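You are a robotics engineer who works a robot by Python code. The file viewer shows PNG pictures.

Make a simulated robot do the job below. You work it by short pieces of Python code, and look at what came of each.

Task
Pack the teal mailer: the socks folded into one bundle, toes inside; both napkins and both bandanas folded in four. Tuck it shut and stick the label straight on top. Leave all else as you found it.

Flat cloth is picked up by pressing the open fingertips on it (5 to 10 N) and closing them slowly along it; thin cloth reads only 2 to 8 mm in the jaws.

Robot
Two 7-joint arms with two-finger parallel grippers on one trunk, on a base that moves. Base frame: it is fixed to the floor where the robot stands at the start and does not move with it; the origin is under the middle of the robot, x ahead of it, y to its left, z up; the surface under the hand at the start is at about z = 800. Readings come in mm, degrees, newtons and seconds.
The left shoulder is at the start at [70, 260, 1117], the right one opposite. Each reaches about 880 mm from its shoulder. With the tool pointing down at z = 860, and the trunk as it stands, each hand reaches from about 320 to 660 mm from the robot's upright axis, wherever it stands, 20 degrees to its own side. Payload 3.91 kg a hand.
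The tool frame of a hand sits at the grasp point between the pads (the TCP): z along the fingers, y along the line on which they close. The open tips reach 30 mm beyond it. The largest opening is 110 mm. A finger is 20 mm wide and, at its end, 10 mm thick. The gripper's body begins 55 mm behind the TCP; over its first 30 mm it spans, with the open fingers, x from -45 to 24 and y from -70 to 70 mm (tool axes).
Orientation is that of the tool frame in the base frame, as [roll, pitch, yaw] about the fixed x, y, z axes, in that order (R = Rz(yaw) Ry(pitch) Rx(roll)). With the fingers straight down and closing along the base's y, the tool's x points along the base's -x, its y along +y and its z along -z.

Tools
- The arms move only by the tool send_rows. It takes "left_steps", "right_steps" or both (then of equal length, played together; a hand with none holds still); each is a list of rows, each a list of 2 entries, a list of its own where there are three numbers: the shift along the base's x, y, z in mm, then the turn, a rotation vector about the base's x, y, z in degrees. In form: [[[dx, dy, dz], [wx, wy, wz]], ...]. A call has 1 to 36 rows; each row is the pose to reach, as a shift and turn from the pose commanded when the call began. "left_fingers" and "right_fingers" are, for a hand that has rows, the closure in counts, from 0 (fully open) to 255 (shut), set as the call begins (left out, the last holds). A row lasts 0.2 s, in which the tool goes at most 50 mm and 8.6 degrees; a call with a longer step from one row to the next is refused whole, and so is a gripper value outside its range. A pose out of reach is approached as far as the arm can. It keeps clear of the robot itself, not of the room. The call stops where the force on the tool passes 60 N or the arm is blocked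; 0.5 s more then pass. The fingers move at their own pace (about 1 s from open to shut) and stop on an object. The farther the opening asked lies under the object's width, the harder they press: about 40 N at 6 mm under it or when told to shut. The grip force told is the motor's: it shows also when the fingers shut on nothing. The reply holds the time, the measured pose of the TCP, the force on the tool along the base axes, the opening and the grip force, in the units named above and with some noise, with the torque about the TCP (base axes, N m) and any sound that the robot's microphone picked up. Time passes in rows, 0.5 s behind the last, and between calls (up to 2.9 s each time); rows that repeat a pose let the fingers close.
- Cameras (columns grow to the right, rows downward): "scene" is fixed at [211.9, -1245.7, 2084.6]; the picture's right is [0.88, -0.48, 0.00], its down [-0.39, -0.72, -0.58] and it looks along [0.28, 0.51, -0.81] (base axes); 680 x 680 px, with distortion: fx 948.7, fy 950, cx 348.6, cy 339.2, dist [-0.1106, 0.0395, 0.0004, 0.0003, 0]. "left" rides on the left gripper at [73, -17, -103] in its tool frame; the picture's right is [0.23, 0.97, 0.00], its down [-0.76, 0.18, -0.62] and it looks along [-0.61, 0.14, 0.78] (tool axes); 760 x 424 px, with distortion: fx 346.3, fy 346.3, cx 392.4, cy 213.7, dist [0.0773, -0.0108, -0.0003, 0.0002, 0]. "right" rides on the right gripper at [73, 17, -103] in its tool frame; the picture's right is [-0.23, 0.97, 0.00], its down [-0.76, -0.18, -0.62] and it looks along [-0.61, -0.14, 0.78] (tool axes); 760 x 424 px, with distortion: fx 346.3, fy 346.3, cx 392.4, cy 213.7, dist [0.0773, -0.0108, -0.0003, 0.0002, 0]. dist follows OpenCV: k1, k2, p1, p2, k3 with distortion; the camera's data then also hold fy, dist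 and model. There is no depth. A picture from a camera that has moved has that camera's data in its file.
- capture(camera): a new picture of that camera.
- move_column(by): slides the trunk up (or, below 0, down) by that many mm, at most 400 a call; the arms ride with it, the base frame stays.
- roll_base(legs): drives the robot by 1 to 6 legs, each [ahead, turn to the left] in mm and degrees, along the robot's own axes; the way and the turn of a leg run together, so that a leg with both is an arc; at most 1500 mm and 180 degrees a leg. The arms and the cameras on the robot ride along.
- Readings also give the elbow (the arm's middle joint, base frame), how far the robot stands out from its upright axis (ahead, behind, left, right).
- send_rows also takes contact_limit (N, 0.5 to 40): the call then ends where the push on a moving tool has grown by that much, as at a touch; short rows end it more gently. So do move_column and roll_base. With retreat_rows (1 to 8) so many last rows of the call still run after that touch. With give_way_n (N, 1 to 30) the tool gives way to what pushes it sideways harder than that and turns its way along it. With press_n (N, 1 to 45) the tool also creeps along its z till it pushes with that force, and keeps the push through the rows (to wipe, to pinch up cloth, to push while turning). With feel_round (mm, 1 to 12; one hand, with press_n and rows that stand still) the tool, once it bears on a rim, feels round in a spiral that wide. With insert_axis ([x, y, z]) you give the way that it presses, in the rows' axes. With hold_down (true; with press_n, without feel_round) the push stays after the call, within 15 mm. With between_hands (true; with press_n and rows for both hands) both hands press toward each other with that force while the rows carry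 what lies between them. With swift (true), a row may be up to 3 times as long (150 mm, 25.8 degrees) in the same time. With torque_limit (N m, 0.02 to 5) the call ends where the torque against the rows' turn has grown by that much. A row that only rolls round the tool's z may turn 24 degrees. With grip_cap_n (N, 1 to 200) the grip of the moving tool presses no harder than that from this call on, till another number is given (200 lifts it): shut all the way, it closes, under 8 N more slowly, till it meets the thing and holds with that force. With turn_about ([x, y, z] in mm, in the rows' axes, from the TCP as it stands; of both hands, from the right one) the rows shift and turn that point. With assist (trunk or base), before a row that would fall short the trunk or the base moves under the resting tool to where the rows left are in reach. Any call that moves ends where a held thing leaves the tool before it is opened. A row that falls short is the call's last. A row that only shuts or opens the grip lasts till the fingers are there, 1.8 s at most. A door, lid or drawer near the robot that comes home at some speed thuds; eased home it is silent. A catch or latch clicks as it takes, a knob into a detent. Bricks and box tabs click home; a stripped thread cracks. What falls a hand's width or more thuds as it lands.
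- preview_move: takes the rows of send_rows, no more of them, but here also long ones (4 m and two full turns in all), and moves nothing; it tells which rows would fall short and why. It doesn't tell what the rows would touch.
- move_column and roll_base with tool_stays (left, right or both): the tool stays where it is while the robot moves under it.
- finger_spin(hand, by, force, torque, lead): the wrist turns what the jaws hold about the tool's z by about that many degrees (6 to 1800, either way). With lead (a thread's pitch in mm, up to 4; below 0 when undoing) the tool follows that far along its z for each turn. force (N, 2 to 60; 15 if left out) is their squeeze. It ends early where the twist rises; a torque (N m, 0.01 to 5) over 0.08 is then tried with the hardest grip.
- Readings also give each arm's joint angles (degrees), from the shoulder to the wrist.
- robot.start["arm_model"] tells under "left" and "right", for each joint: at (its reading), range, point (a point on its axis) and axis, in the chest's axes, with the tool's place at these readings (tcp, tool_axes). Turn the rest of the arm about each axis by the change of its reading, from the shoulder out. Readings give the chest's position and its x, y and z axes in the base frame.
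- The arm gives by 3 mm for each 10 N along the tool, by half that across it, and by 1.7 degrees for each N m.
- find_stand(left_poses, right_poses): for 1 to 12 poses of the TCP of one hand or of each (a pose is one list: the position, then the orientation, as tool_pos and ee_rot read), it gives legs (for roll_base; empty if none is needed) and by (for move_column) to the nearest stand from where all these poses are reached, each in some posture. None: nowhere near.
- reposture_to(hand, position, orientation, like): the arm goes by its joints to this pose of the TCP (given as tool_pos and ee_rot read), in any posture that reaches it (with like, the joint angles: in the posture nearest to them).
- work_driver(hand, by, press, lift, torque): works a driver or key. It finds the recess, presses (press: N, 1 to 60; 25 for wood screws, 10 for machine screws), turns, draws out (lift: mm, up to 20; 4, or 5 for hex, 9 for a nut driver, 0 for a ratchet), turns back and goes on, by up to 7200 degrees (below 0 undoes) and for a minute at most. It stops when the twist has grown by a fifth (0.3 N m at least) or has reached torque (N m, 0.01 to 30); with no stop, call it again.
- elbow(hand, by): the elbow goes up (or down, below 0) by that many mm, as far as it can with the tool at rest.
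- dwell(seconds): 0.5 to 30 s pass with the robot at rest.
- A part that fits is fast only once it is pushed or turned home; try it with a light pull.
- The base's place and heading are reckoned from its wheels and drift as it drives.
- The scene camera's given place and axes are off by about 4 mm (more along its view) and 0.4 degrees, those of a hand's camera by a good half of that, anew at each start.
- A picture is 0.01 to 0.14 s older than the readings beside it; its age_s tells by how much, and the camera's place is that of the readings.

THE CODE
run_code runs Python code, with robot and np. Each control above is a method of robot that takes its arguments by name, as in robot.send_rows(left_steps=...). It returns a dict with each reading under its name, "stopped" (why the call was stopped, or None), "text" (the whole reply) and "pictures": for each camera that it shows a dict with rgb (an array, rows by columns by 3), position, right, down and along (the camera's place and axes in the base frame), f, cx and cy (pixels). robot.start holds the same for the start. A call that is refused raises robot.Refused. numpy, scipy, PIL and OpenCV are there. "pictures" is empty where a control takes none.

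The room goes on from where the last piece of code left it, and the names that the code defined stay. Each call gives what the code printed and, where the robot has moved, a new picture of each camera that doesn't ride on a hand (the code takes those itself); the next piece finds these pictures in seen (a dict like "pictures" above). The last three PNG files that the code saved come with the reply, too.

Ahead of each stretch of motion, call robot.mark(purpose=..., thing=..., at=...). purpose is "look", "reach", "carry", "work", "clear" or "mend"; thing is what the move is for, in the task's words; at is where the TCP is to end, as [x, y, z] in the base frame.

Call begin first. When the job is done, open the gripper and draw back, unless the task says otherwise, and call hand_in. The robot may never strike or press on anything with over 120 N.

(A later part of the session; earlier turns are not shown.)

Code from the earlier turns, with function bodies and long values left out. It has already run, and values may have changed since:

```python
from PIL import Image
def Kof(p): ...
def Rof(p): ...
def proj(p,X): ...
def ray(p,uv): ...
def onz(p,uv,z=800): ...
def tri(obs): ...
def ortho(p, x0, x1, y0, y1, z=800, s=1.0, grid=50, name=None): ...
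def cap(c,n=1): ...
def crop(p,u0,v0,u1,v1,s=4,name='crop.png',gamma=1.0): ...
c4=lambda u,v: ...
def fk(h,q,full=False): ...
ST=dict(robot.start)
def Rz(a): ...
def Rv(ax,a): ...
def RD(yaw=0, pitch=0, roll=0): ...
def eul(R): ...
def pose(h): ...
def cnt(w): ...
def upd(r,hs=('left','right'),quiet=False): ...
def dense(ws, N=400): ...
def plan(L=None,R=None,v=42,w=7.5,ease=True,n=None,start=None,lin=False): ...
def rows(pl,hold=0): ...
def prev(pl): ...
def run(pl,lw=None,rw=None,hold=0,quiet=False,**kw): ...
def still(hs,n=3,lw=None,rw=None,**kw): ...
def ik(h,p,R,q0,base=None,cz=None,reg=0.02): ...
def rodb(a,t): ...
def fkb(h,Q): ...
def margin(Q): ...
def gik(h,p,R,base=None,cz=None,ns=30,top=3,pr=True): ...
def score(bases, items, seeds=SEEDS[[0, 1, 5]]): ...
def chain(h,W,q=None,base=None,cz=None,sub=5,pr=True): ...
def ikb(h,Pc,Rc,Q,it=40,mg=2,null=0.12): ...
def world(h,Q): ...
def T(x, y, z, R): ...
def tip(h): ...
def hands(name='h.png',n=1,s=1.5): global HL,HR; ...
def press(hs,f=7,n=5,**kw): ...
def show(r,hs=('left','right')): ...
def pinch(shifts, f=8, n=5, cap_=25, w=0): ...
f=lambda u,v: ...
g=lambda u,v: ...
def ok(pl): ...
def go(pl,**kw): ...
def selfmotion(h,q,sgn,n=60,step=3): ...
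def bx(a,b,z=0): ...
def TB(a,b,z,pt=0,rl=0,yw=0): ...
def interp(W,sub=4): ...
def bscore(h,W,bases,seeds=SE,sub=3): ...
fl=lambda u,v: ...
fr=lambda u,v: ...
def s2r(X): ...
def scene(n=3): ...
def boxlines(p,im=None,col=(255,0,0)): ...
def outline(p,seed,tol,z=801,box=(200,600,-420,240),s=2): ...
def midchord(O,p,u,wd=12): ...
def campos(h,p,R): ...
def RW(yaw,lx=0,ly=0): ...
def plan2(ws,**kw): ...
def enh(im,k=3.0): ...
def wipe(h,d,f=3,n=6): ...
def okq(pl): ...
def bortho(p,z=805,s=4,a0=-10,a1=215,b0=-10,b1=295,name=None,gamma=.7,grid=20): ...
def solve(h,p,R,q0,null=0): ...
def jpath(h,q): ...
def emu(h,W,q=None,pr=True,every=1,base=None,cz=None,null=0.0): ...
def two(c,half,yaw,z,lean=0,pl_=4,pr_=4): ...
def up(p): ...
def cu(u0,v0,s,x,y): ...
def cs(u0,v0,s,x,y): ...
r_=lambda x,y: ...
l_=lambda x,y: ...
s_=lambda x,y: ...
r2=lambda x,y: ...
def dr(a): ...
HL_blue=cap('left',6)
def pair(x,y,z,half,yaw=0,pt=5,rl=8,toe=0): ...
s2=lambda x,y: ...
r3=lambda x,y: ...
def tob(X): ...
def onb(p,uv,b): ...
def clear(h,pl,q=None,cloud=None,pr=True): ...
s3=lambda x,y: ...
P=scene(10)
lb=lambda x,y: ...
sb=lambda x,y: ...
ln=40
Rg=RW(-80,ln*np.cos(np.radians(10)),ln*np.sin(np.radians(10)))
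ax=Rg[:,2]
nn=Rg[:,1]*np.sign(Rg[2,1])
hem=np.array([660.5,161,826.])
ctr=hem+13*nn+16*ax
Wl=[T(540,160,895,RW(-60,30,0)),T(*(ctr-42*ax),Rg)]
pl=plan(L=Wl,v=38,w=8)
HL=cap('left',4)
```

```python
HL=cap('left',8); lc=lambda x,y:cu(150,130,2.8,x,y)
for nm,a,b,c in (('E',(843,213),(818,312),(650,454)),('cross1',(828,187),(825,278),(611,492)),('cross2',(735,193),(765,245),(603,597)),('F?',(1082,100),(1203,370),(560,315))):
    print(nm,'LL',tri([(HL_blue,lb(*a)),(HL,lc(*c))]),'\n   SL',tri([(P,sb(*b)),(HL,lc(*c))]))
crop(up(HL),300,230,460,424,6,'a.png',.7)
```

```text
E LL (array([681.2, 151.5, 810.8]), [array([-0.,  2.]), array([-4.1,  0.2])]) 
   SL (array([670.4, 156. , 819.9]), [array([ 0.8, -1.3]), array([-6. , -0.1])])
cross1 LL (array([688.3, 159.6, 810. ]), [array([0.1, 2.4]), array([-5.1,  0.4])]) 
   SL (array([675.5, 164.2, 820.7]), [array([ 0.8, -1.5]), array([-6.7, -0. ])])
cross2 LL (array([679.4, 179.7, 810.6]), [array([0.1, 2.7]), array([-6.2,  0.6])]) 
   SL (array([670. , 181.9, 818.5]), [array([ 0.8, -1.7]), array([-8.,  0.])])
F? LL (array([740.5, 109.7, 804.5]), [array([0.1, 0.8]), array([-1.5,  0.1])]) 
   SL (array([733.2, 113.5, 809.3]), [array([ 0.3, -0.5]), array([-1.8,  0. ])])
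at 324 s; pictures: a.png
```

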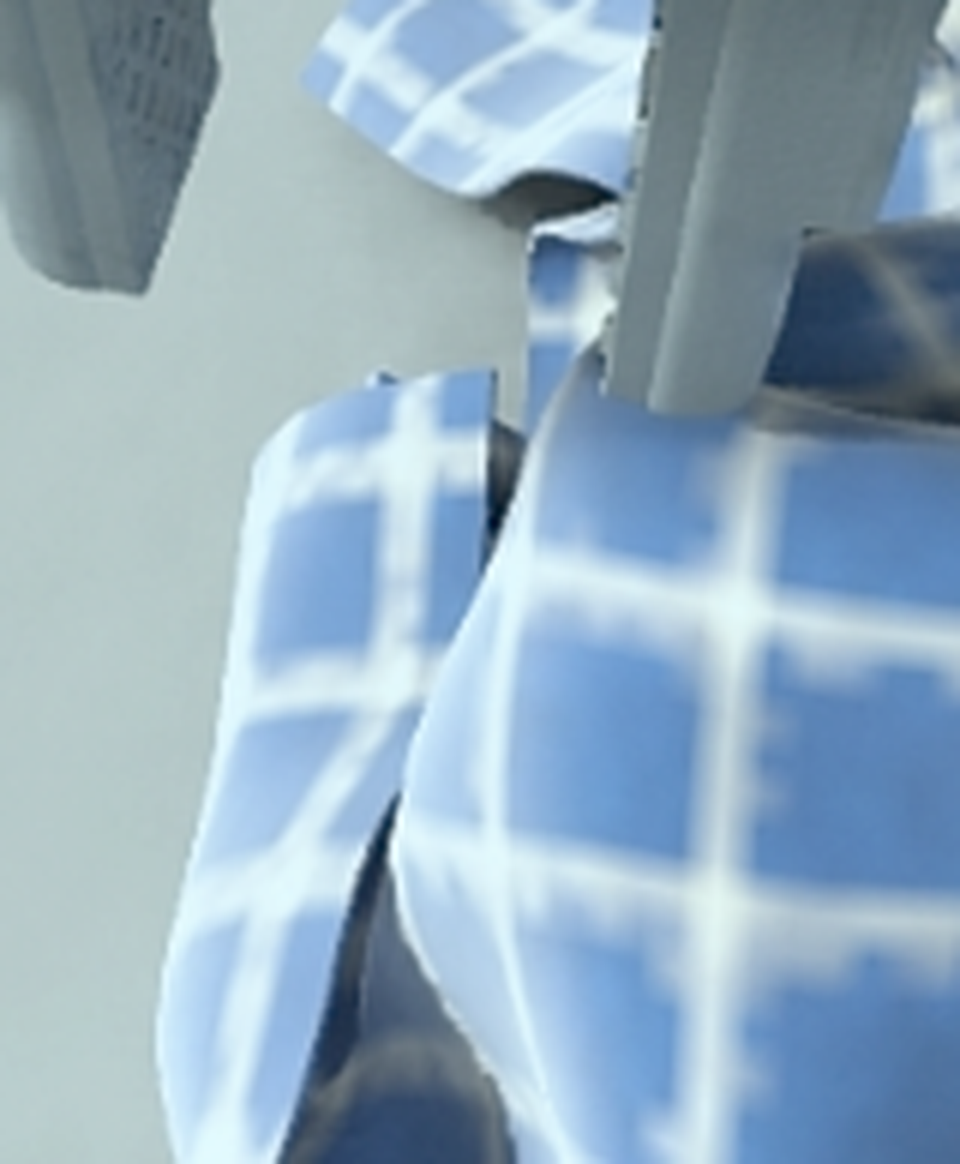

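```python
lc2=lambda x,y:cu(300,230,6,x,y)
print(HL['position'],HL_blue['position'])
for z in (805,810,815,820,825,830):
    X=onz(HL,[lc2(495,370),lc2(410,455),lc2(402,685),lc2(275,880)],z); Y=onz(HL_blue,[lb(843,213),lb(828,187),lb(735,193)],z); Z=onz(P,[sb(818,312),sb(825,278),sb(765,245)],z)
    print(z,X[0],X[1],'d12 %.1f'%np.linalg.norm(X[1]-X[2]),'| blue',Y[0],Y[1],'%.1f'%np.linalg.norm(Y[1]-Y[2]),'| sc',Z[0],Z[1])
P2=scene(5); print(proj(P2,np.array([tip('left')+16*nn,tip('left')-16*nn]))); crop(P2,140,60,272,175,9,'b.png',.8)
```

```text
[543.8 215.1 944.3] [ 425.7   24.1 1204.2]
805 [690.2 148.7 805. ] [697.5 158.1 805. ] d12 23.4 | blue [682.4 152.1 805. ] [688.5 159.5 805. ] 22.1 | sc [672.7 169.2 805. ] [678. 178. 805.]
810 [684.9 151.1 810. ] [692.  160.2 810. ] d12 22.6 | blue [679.2 150.5 810. ] [685.2 157.8 810. ] 21.9 | sc [671.  163.7 810. ] [676.2 172.4 810. ]
815 [679.7 153.5 815. ] [686.5 162.2 815. ] d12 21.8 | blue [675.9 148.9 815. ] [681.9 156.2 815. ] 21.6 | sc [669.2 158.2 815. ] [674.4 166.9 815. ]
820 [674.4 155.8 820. ] [681.  164.3 820. ] d12 20.9 | blue [672.7 147.3 820. ] [678.6 154.5 820. ] 21.3 | sc [667.4 152.7 820. ] [672.6 161.4 820. ]
825 [669.2 158.2 825. ] [675.5 166.3 825. ] d12 20.1 | blue [669.5 145.7 825. ] [675.3 152.8 825. ] 21.0 | sc [665.6 147.2 825. ] [670.8 155.8 825. ]
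830 [663.9 160.6 830. ] [669.9 168.4 830. ] d12 19.2 | blue [666.3 144.1 830. ] [672.  151.1 830. ] 20.7 | sc [663.9 141.7 830. ] [669.  150.3 830. ]
[[216.   98.8]
 [206.7 112.1]]
at 324 s; pictures: b.png
```

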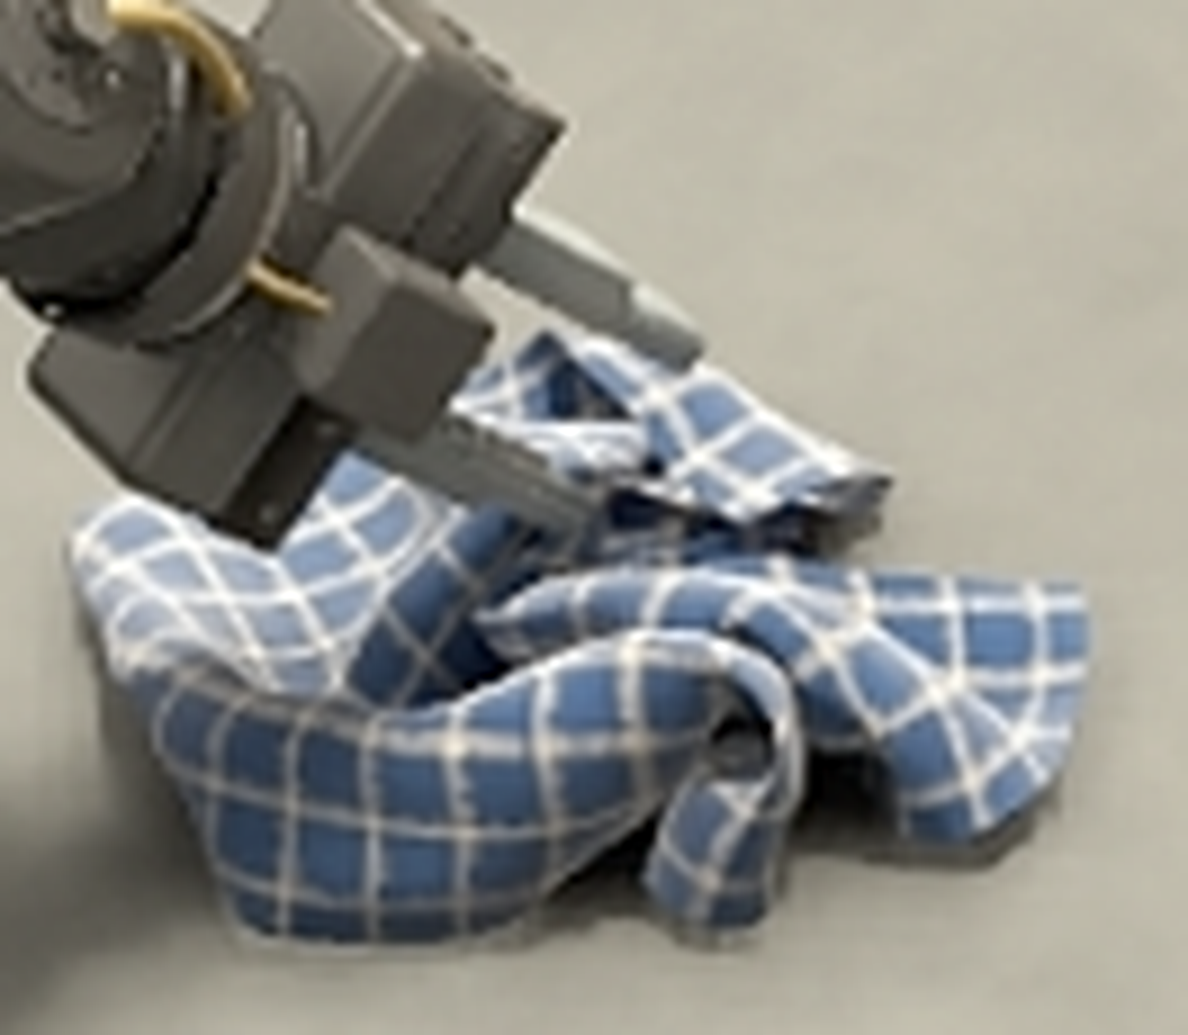

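```python
Wl=[T(*(np.array(p)+16*nn),Rg) for p in ([661,163,817],[669,164.5,810],[689,168,809.5])]
pl=plan(L=Wl,v=10)
go(pl)
HL=cap('left',4); a=crop(up(HL),250,150,520,424,3.6,None,.7)
P2=scene(4); b=crop(P2,150,70,272,175,9.4,None,.8)
Image.fromarray(np.hstack([a[:985],b[:985]])).save('a.png')
```

```text
left [682.8 166.9 843. ] [140.1   0.4  99.9] F [-0.2  0.9 -0.1] w 32.0 g 0.2 q [  59   15 -116   46  -15  -29   40]
  t 325.4 stopped None |
at 326 s; pictures: scene
```

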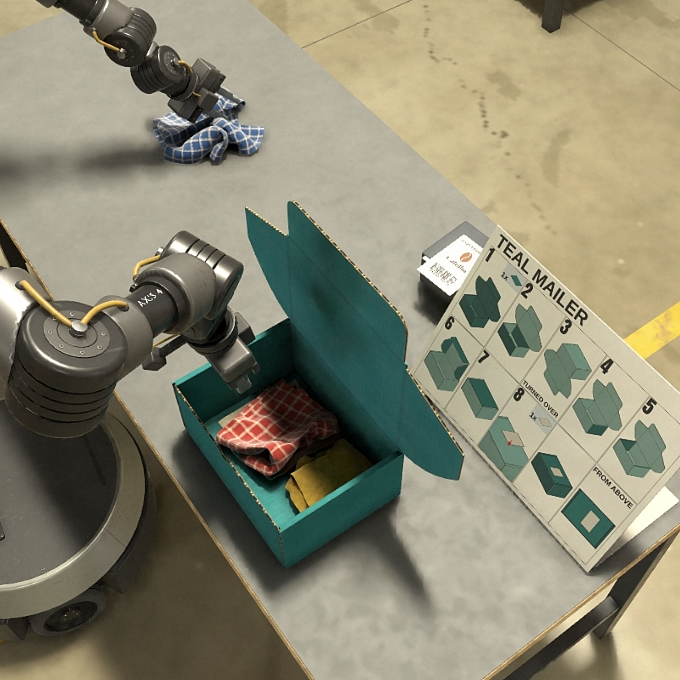

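```python
HL=cap('left',4); a=crop(up(HL),250,150,520,424,3.6,'a.png',.7)
P2=scene(4); b=crop(P2,150,70,272,175,9.4,'b.png',.8)
```

```text
at 326 s; pictures: a.png, b.png
```

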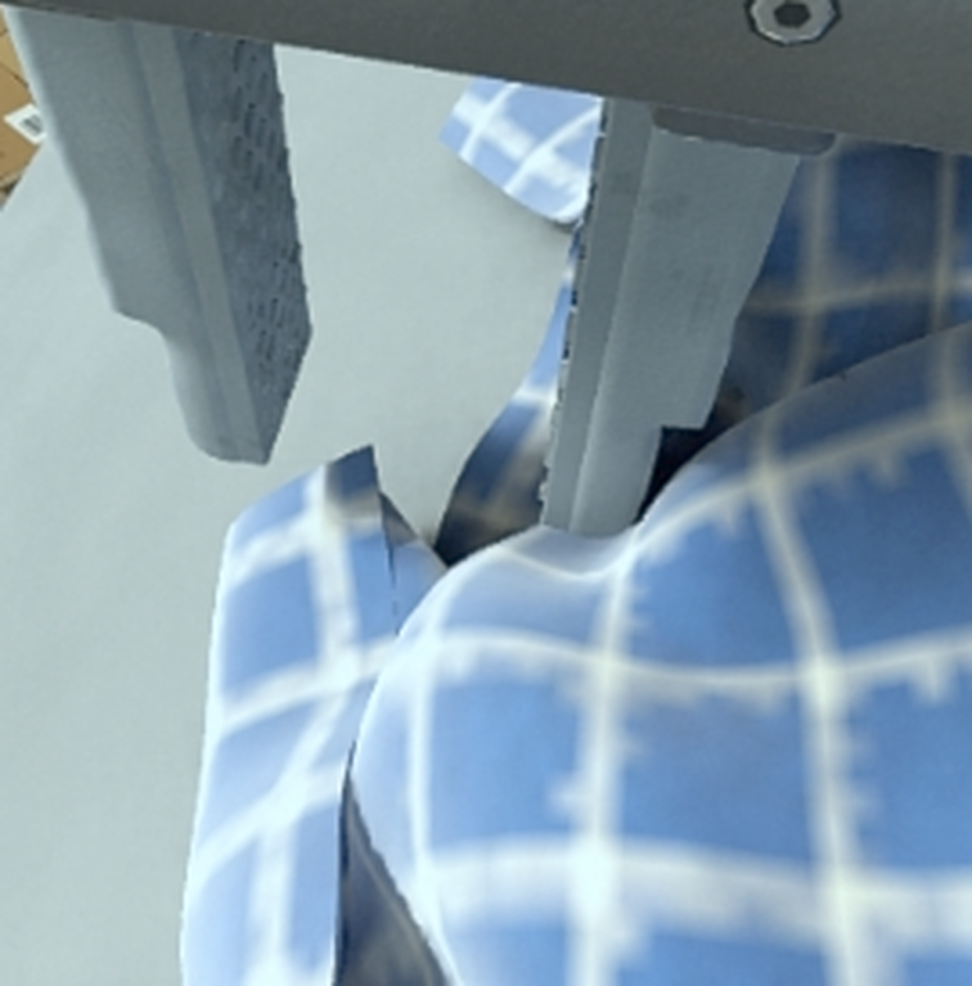

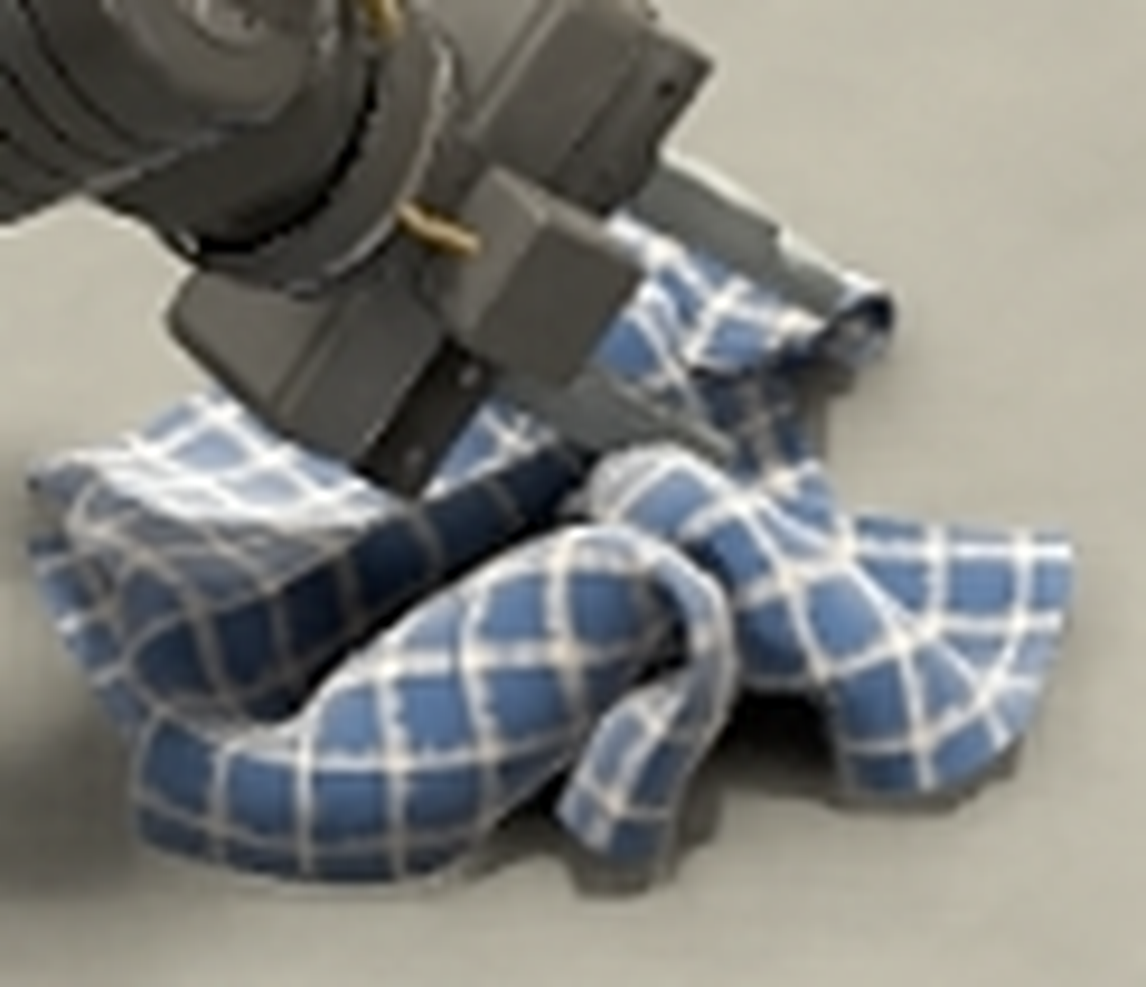

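```python
sb2=lambda x,y:cs(150,70,9.4,x,y); lc3=lambda x,y:cu(250,150,3.6,x,y)
print(tri([(P2,sb2(1072,535)),(HL,lc3(440,140))]),tri([(P2,sb2(820,345)),(HL,lc3(372,446))]))
ortho(P2,560,780,20,280,z=805,s=4,grid=20,name='o.png')
for base,cz in (((1.6,-80.5,-.6),1425),((1.6,-80.5,-.6),1300),((1.6,-80.5,-.6),1200),((90,-81,-.6),1425),((120,-81,-.6),1425),((90,-81,-.6),1340)):
    o=[]
    for pt in (8,12,16,22,28):
        R=RD(-27,pt); E=emu('left',plan(L=[T(660,140,880,RW(-60,30,0)),T(715,104,850,R),T(715,104,802,R)])['left'],pr=False,base=base,cz=cz); o.append((pt,int(E[-1,3]),int(E[-1,7])))
    print(base[0],cz,o)
```

```text
(array([738.6, 107.6, 806.8]), [array([ 0.3, -0.6]), array([-2.4, -0. ])]) (array([709.8, 173.6, 818.7]), [array([-0. ,  0.2]), array([0.5, 0. ])])
Traceback (most recent call last):
  File "code131", line 7, in <module>
    R=RD(-27,pt); E=emu('left',plan(L=[T(660,140,880,RW(-60,30,0)),T(715,104,850,R),T(715,104,802,R)])['left'],pr=False,base=base,cz=cz); o.append((pt,int(E[-1,3]),int(E[-1,7])))
                    ~~~^^^^^^^^^^^^^^^^^^^^^^^^^^^^^^^^^^^^^^^^^^^^^^^^^^^^^^^^^^^^^^^^^^^^^^^^^^^^^^^^^^^^^^^^^^^^^^^^^^^^^^^^^^^^^^^^^
  File "code64", line 6, in emu
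    q,e,pts=ikb(h,(Rb.T@(p-o))[None],(Rb.T@R)[None],q,8,mg=0.5,null=null); out.append(np.r_[q[0],e[0],Rb@pts[0,3]+o])
            ~~~^^^^^^^^^^^^^^^^^^^^^^^^^^^^^^^^^^^^^^^^^^^^^^^^^^^^^^^^^^
  File "code9", line 5, in ikb
    t,R,pts,ax=fkb(h,Q)
               ~~~^^^^^
  File "code5", line 7, in fkb
    tcp0,Rt0,P0,A0=Z[h]; n=len(Q); R=np.tile(np.eye(3),(n,1,1)); t=np.zeros((n,3)); pts=np.zeros((n,7,3)); ax=np.zeros((n,7,3))
                   ~^^^
IndexError: only integers, slices (`:`), ellipsis (`...`), numpy.newaxis (`None`) and integer or boolean arrays are valid indices
at 326 s; pictures: o.png
```

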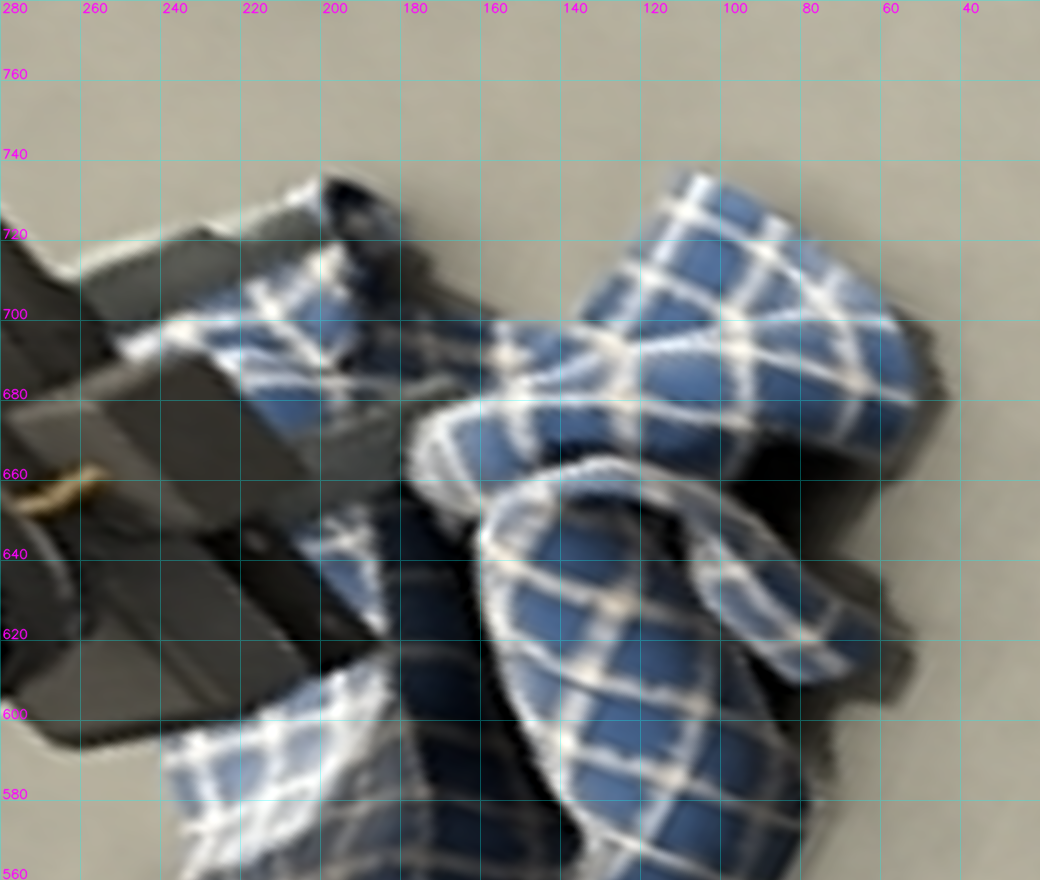

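```python
Z={h:fk(h,[0]*7,True) for h in ('left','right')}
print(world('left',ST['left_joint angles'])[0],pose('left')[0])
for base,cz in (((1.6,-80.5,-.6),1425),((1.6,-80.5,-.6),1300),((1.6,-80.5,-.6),1200),((90,-81,-.6),1425),((120,-81,-.6),1425),((90,-81,-.6),1340)):
    o=[]
    for pt in (8,12,16,22,28):
        R=RD(-27,pt); E=emu('left',plan(L=[T(660,140,880,RW(-60,30,0)),T(715,104,850,R),T(715,104,802,R)])['left'],pr=False,base=base,cz=cz); o.append((pt,int(E[-1,3]),int(E[-1,7])))
    print(base[0],cz,o)
print(ST['stands out'])
```

```text
[[683.4 165.9 843.6]] [682.8 166.9 843. ]
1.6 1425 [(8, 24, 59), (12, 22, 45), (16, 2, 32), (22, 23, 19), (28, 11, 3)]
1.6 1300 [(8, 20, 2), (12, 13, 0), (16, 27, 0), (22, 44, 0), (28, 54, 0)]
1.6 1200 [(8, 15, 0), (12, 37, 0), (16, 48, 0), (22, 59, 0), (28, 67, 0)]
90 1425 [(8, 13, 0), (12, 33, 0), (16, 43, 0), (22, 52, 0), (28, 58, 0)]
120 1425 [(8, 41, 0), (12, 49, 0), (16, 55, 0), (22, 62, 0), (28, 66, 0)]
90 1340 [(8, 50, 0), (12, 57, 0), (16, 63, 0), (22, 70, 0), (28, 75, 0)]
[720.0, 280.0, 410.0, 680.0]
at 326 s; pictures: none, as the robot has not moved
```

```python
p0=tip('left')
Wl=[T(*(p0-30*ax+[0,0,6]),Rg),T(680,125,880,RW(-55,28,-8))]
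Wr=[T(392,-440,1010,RD(10,14,2)),T(390,-270,1045,RD(12,22,6))]
pl=plan(L=Wl,R=Wr,v=38); clear('right',pl)
robot.mark(purpose='reach',thing='blue bandana',at=[701,101,832])
go(pl,lw=44)
upd(robot.move_column(by=-170,tool_stays='left'))
print(ST['chest position'])
Wl=[T(692,106,850,RD(-37,22,0))]
go(plan(L=Wl,v=30))
HL=cap('left',4); a=crop(up(HL),150,130,600,424,2.8,'a.png',.8)
ortho(HL,640,780,20,200,z=803,s=6,grid=10,name='o.png')
```

```text
right clear fore,wrist,neck,body,cam [131. 121. 125. 112. 222.] err 0.0
  left [666.3 129.3 909.4] [161.   21.9 121.5] F [-0.2  0.8 -0.3] w 44.2 g 0.1 q [ 63  25 -98  62 -33 -22  63]
  right [ 379.8 -275.2 1076.8] [ 173.9   21.8 -168.2] F [ 0.1 -0.1  0.3] w 15.8 g 0.0 q [ 102   24 -141  140  -40  -47  173]
  t 328.2 stopped None | 
  left [666.1 129.  910.2] [160.9  21.9 121.4] F [-0.2  0.7  0.1] w 44.2 g 0.1 q [ 78  32 -91  84 -56 -25  79]
  right [ 379.9 -275.2  906.9] [ 173.8   21.8 -168.2] F [ 0.2 -0.2  0.4] w 15.8 g 0.1 q [ 102   24 -141  140  -39  -46  172]
  t 331.4 stopped None | 
[2.0, -79.5, 1254.9]
  left [682.9 112.9 881.1] [179.9  22.1 143.4] F [-0.1  0.8  0.4] w 44.2 g 0.0 q [ 75  26 -85  66 -60 -12  88]
  t 332.9 stopped None |
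at 333 s; pictures: scene, a.png, o.png
```

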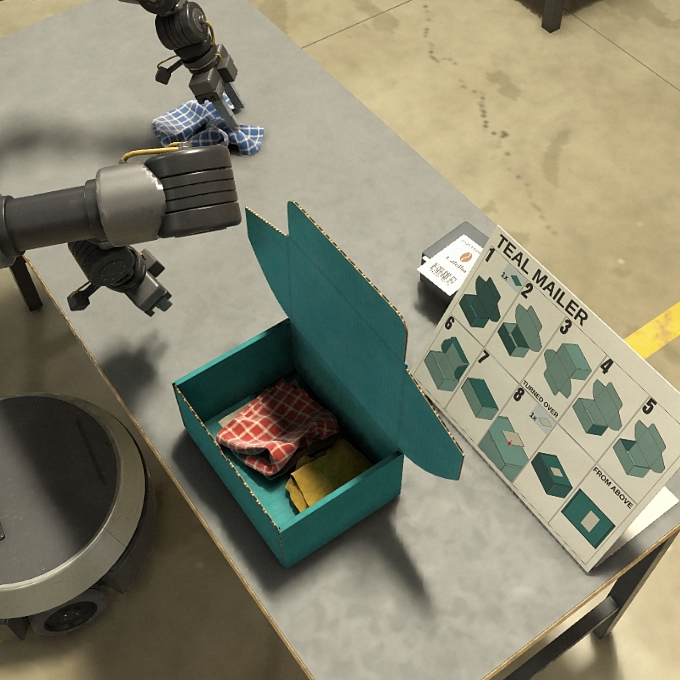

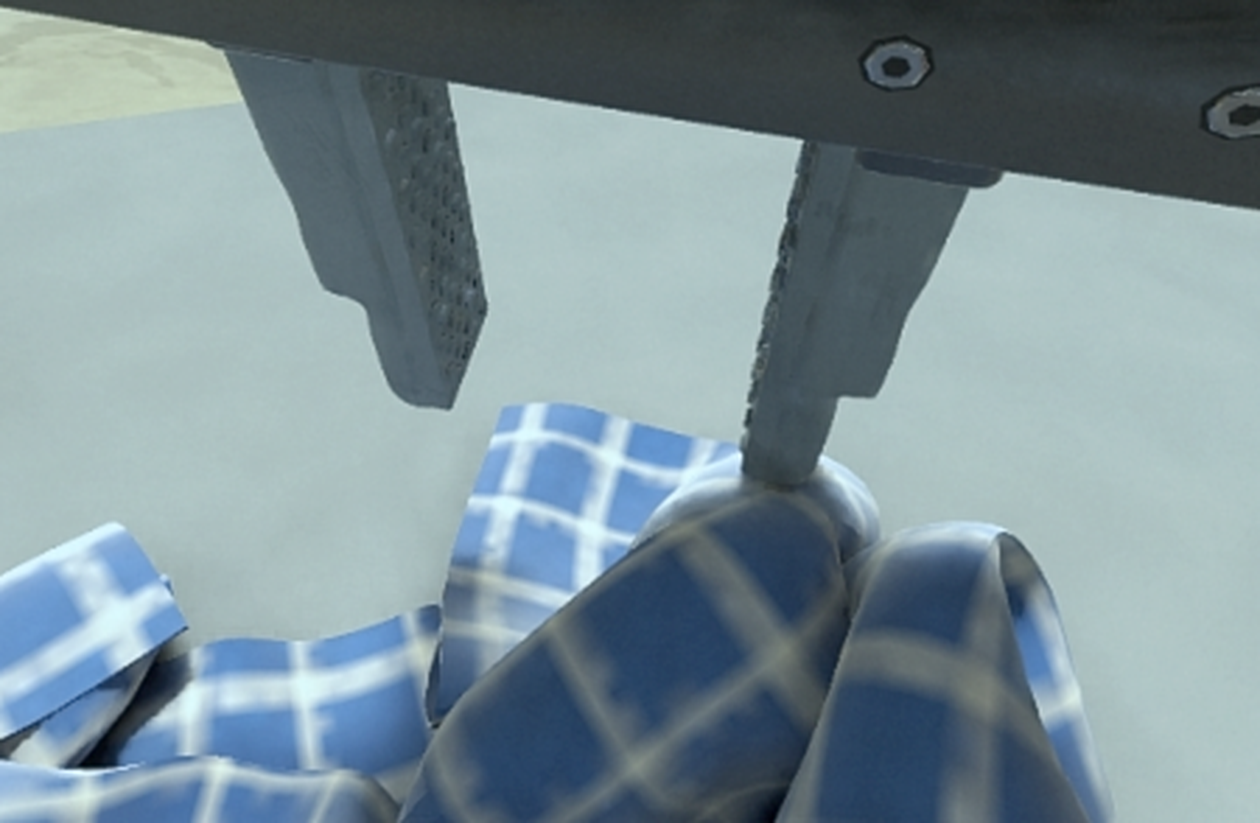

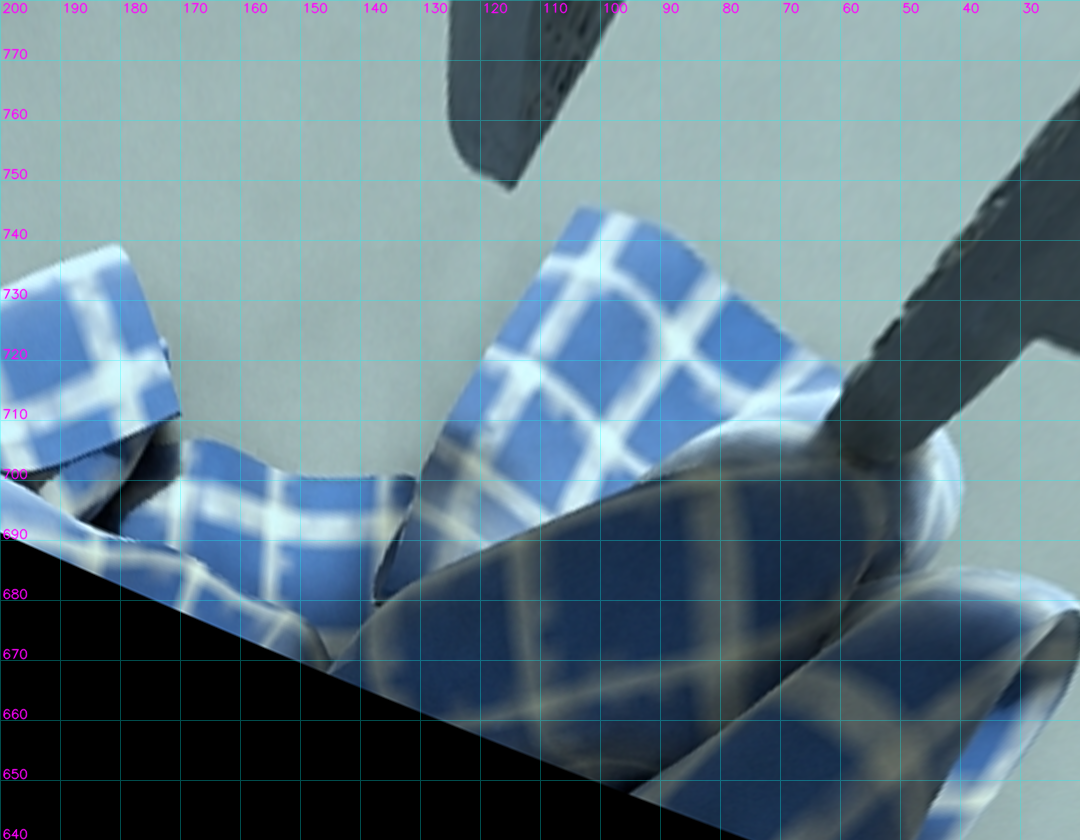

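```python
Wl=[T(718,89,846,RD(-32,15,0)),T(718,89,820,RD(-31,12,0)),T(714,91,805,RD(-31,12,0))]
pl=plan(L=Wl,v=18); print(emu('left',pl['left'],pr=False)[-1].round())
go(pl,lw=43)
press(('left',),8,5)
HL=cap('left',3); a=crop(up(HL),200,120,560,380,3.2,'a.png',.8)
```

```text
[  76.    5.  -94.   26.  -63.    0.   80.    0.  441.  177. 1159.]
  left [708.4  94.8 835.9] [-179.9   12.2  148.7] F [0.  0.4 0.5] w 42.2 g 0.1 q [ 76   5 -93  26 -63  -1  80]
  t 334.9 stopped None | 
  left [708.6  94.1 832.5] [-179.9   12.2  148.6] F [-1.2  1.1  8.5] w 41.9 g 0.0 q [ 75   4 -94  23 -63   1  78]
  t 336.1 stopped None | 
   tips [array([714. ,  90.8, 801.1])]
at 336 s; pictures: scene, a.png
```

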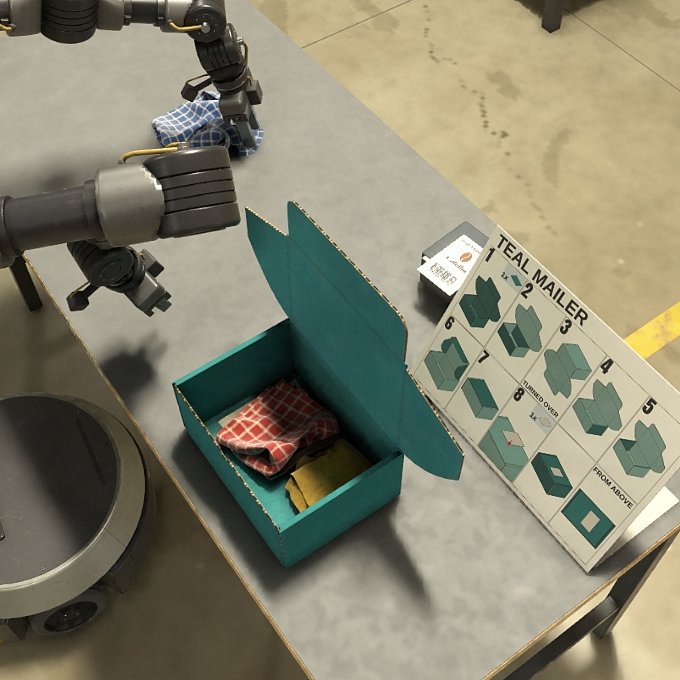

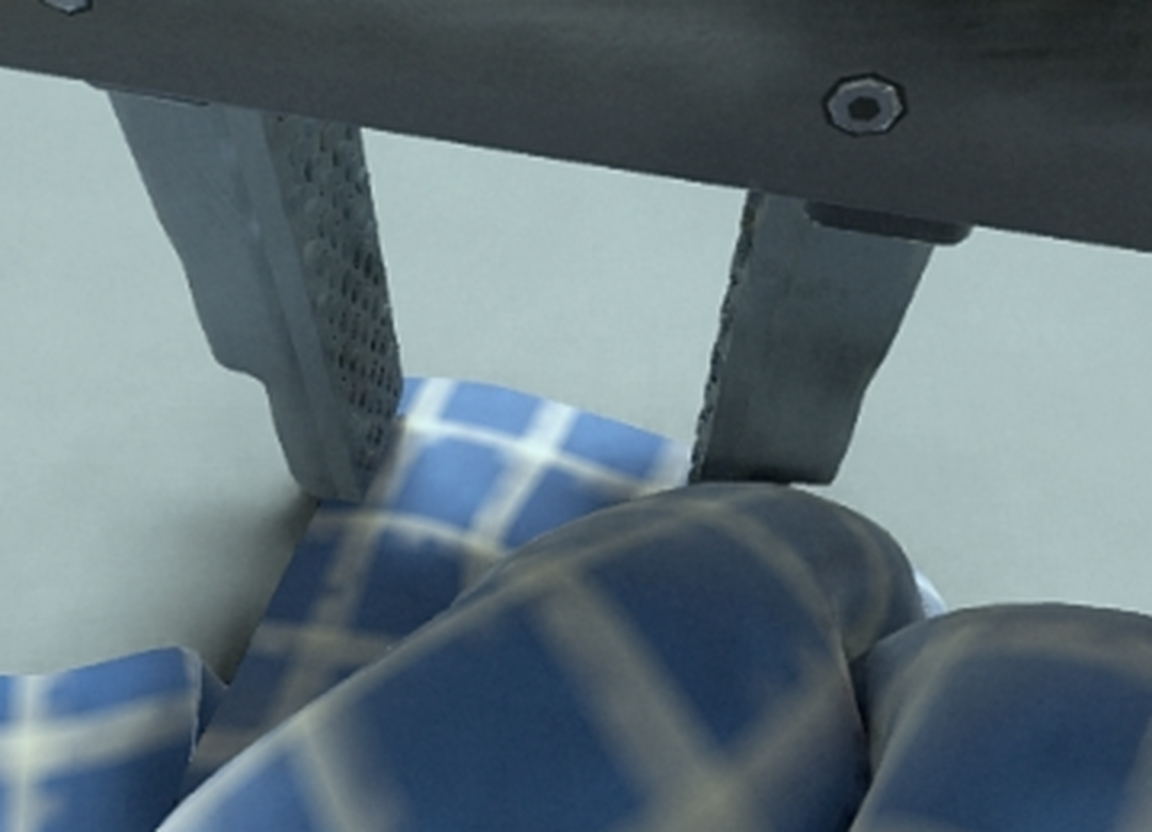

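```python
press(('left',),8,3,lw=0,grip_cap_n=25)
Wl=[T(700,100,870,RD(-38,20,0)),T(650,150,980,RW(-60,22,-28)),T(600,200,1040,RD(-75,45,0))]
pl=plan(L=Wl,v=32); emu('left',pl['left'],every=3)
if ST['left_gripper_width']>1.2:
    robot.mark(purpose='work',thing='blue bandana',at=(Wl[-1][0]+[0,0,170]).round().tolist())
    go(pl)
    upd(robot.move_column(by=170))
    hands(n=2)
    P=scene(4); crop(P,40,0,300,230,4.5,'a.png',.8)
```

```text
left [708.9  93.7 832.7] [179.8  12.  148.5] F [0.7 0.5 7.9] w 2.0 g 24.6 q [ 75   4 -94  22 -63   1  78]
  t 338.9 stopped None | 
   tips [array([714.3,  90.5, 801.3])]
1 [  75   10  -87   36  -64   -7   81    0  440  213 1159]
4 [  77   29  -79   71  -65  -12   84    0  413  333 1180]
7 [  77   44  -74   90  -62   -5   73    0  363  419 1199]
10 [  80   55  -71   89  -65   19   56    0  319  468 1222]
11 [  80   55  -71   88  -66   24   53    0  315  472 1225]
  left [ 594.6  221.  1064.8] [-179.3   45.2  105.4] F [-0.1  0.3  0.5] w 2.0 g 24.2 q [ 80  55 -72  87 -66  24  53]
  t 341.6 stopped None | 
  left [ 594.6  220.9 1233.8] [-179.3   45.1  105.4] F [-0.2  0.4  0.3] w 2.0 g 24.2 q [ 81  56 -73  88 -65  25  54]
  right [ 379.9 -275.2 1075.5] [ 173.8   21.7 -168.2] F [-0.1 -0.6  0.3] w 15.8 g 0.0 q [ 102   24 -141  140  -39  -47  172]
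  t 344.9 stopped None |
at 349 s; pictures: scene, h.png, a.png
```

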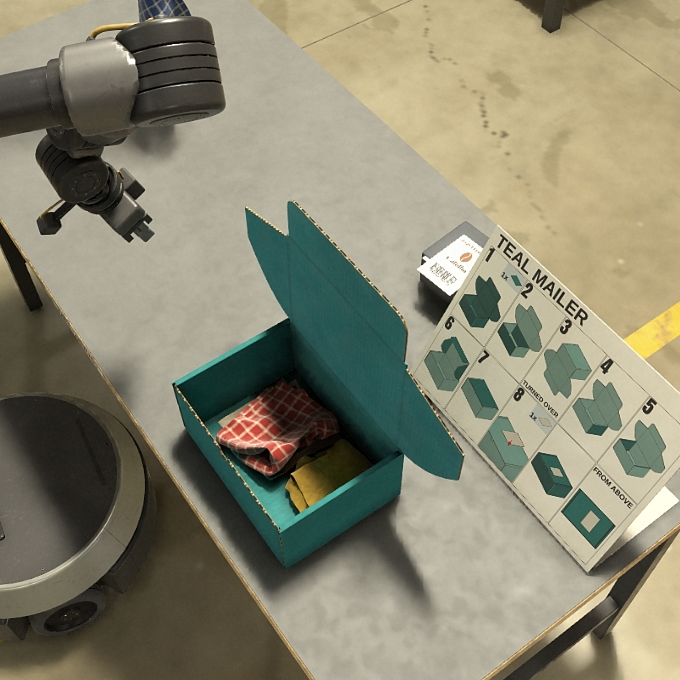

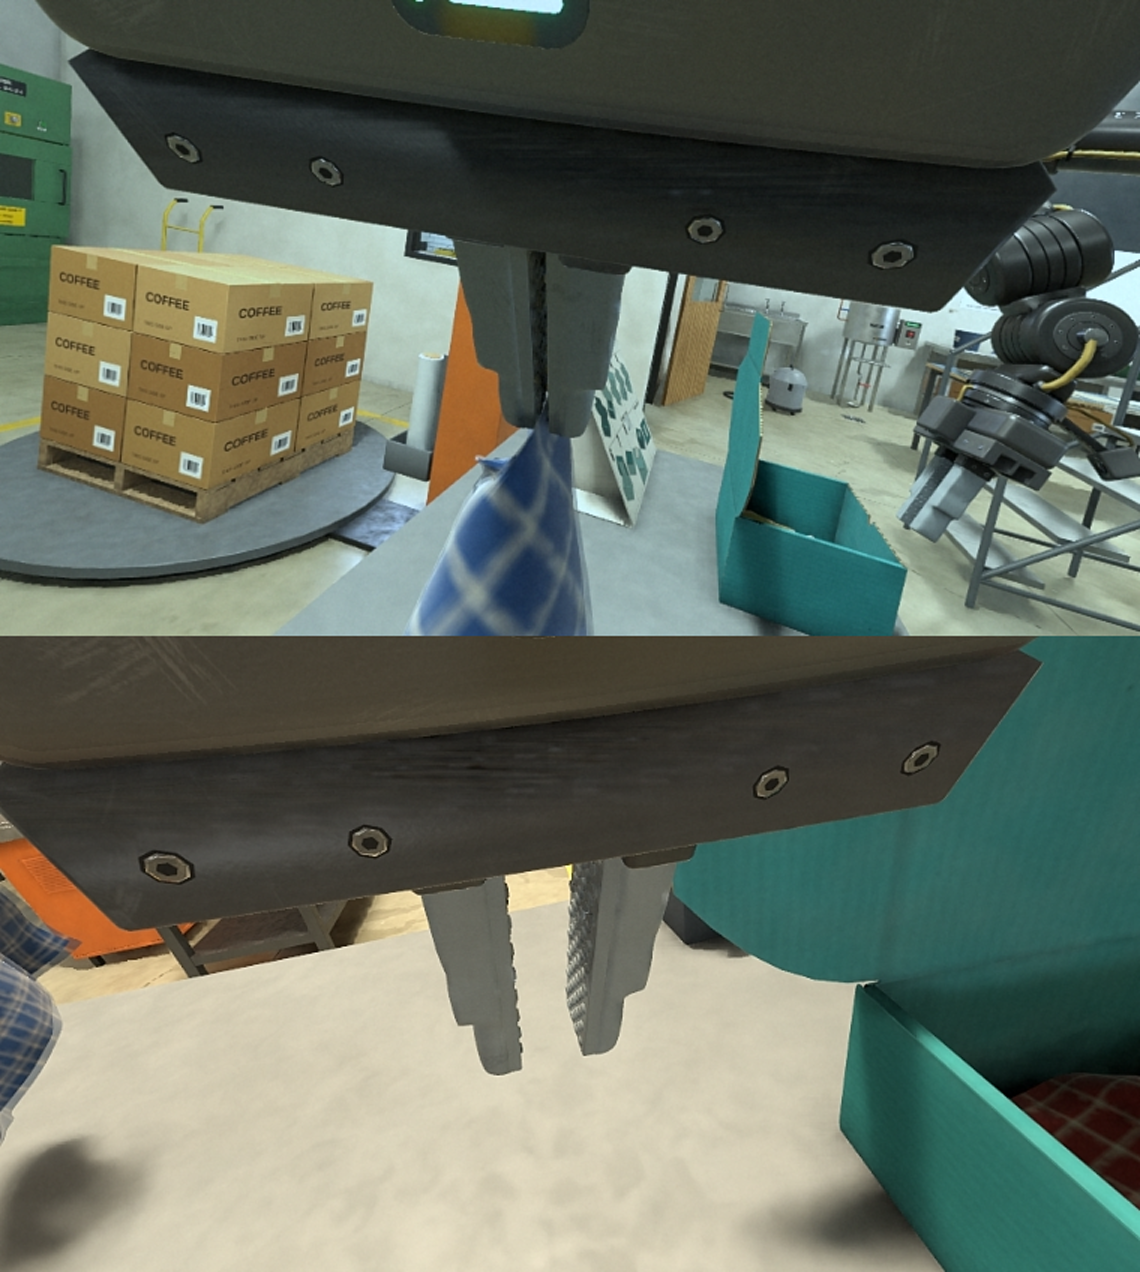

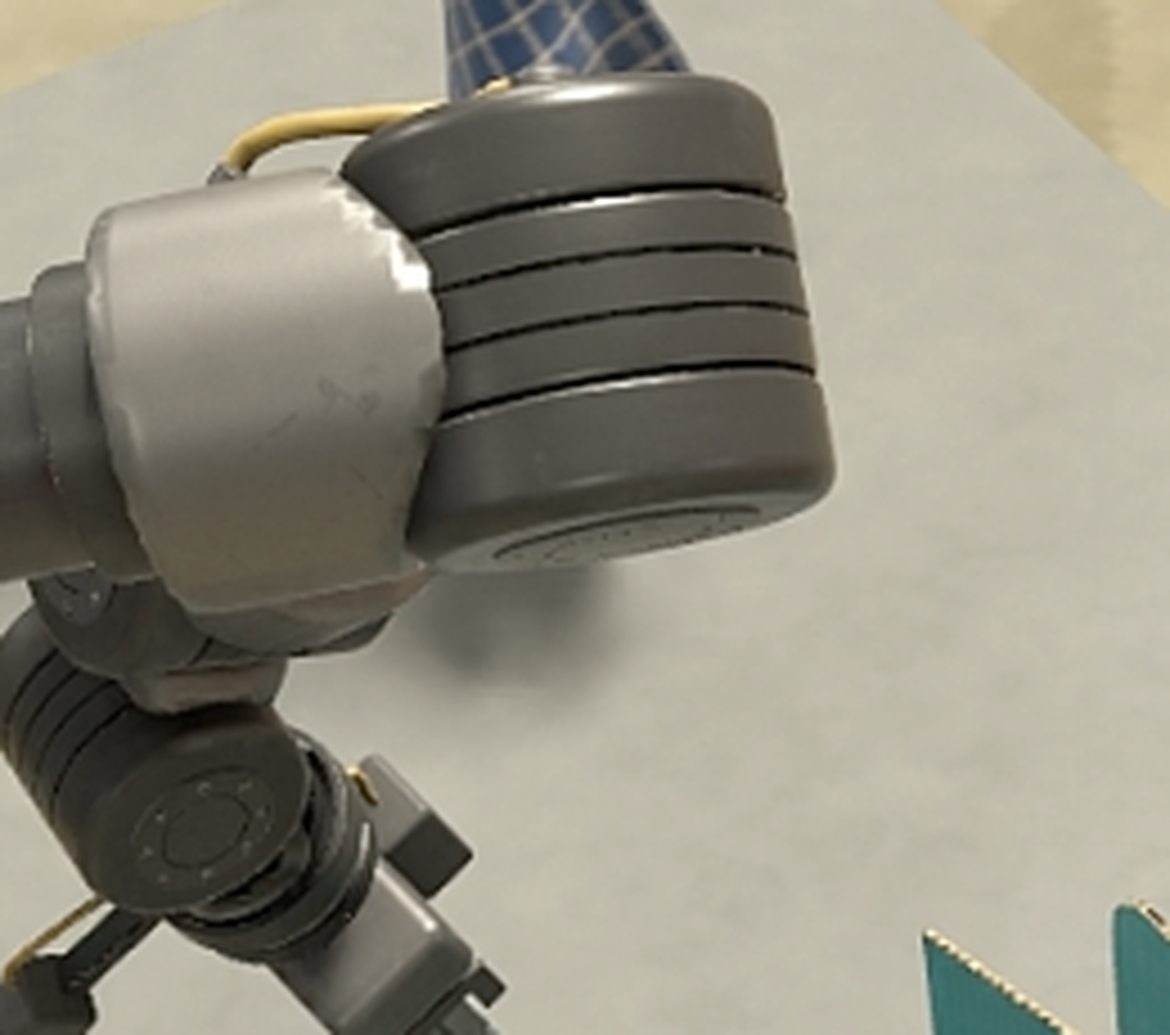

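```python
HL_side=cap('left',6)
Wr=[T(400,-230,990,RD(35,38,4)),T(430,-150,930,RD(58,55,0))]
pl=plan(R=Wr,v=35,w=8); emu('right',pl['right'],every=2); clear('right',pl)
robot.mark(purpose='reach',thing='blue bandana',at=Wr[-1][0].round().tolist())
go(pl,rw=60,grip_cap_n=200)
HR=cap('right',3); crop(up(HR),0,0,760,424,1.8,'a.png',.8)
P=scene(4); crop(P,70,0,270,200,5.5,'b.png',.8)
```

```text
1 [  99   26 -140  139  -37  -50  164    0  415 -495 1453]
3 [  80   41 -128  135  -21  -56  117    0  360 -574 1355]
5 [  61   46 -119  127    5  -46   72    0  304 -599 1276]
7 [  54   41 -117  113   15  -28   56    0  304 -572 1237]
8 [  53   39 -117  110   17  -24   54    0  307 -563 1229]
right clear fore,wrist,neck,body,cam [137. 125. 132. 101. 184.] err 0.0
  right [ 416.3 -171.3  955.9] [ 179.9   55.4 -122.2] F [0.4 0.2 0.8] w 60.1 g 0.0 q [  49   41 -111  110   13  -23   52]
  t 351.6 stopped None |
at 353 s; pictures: scene, a.png, b.png
```

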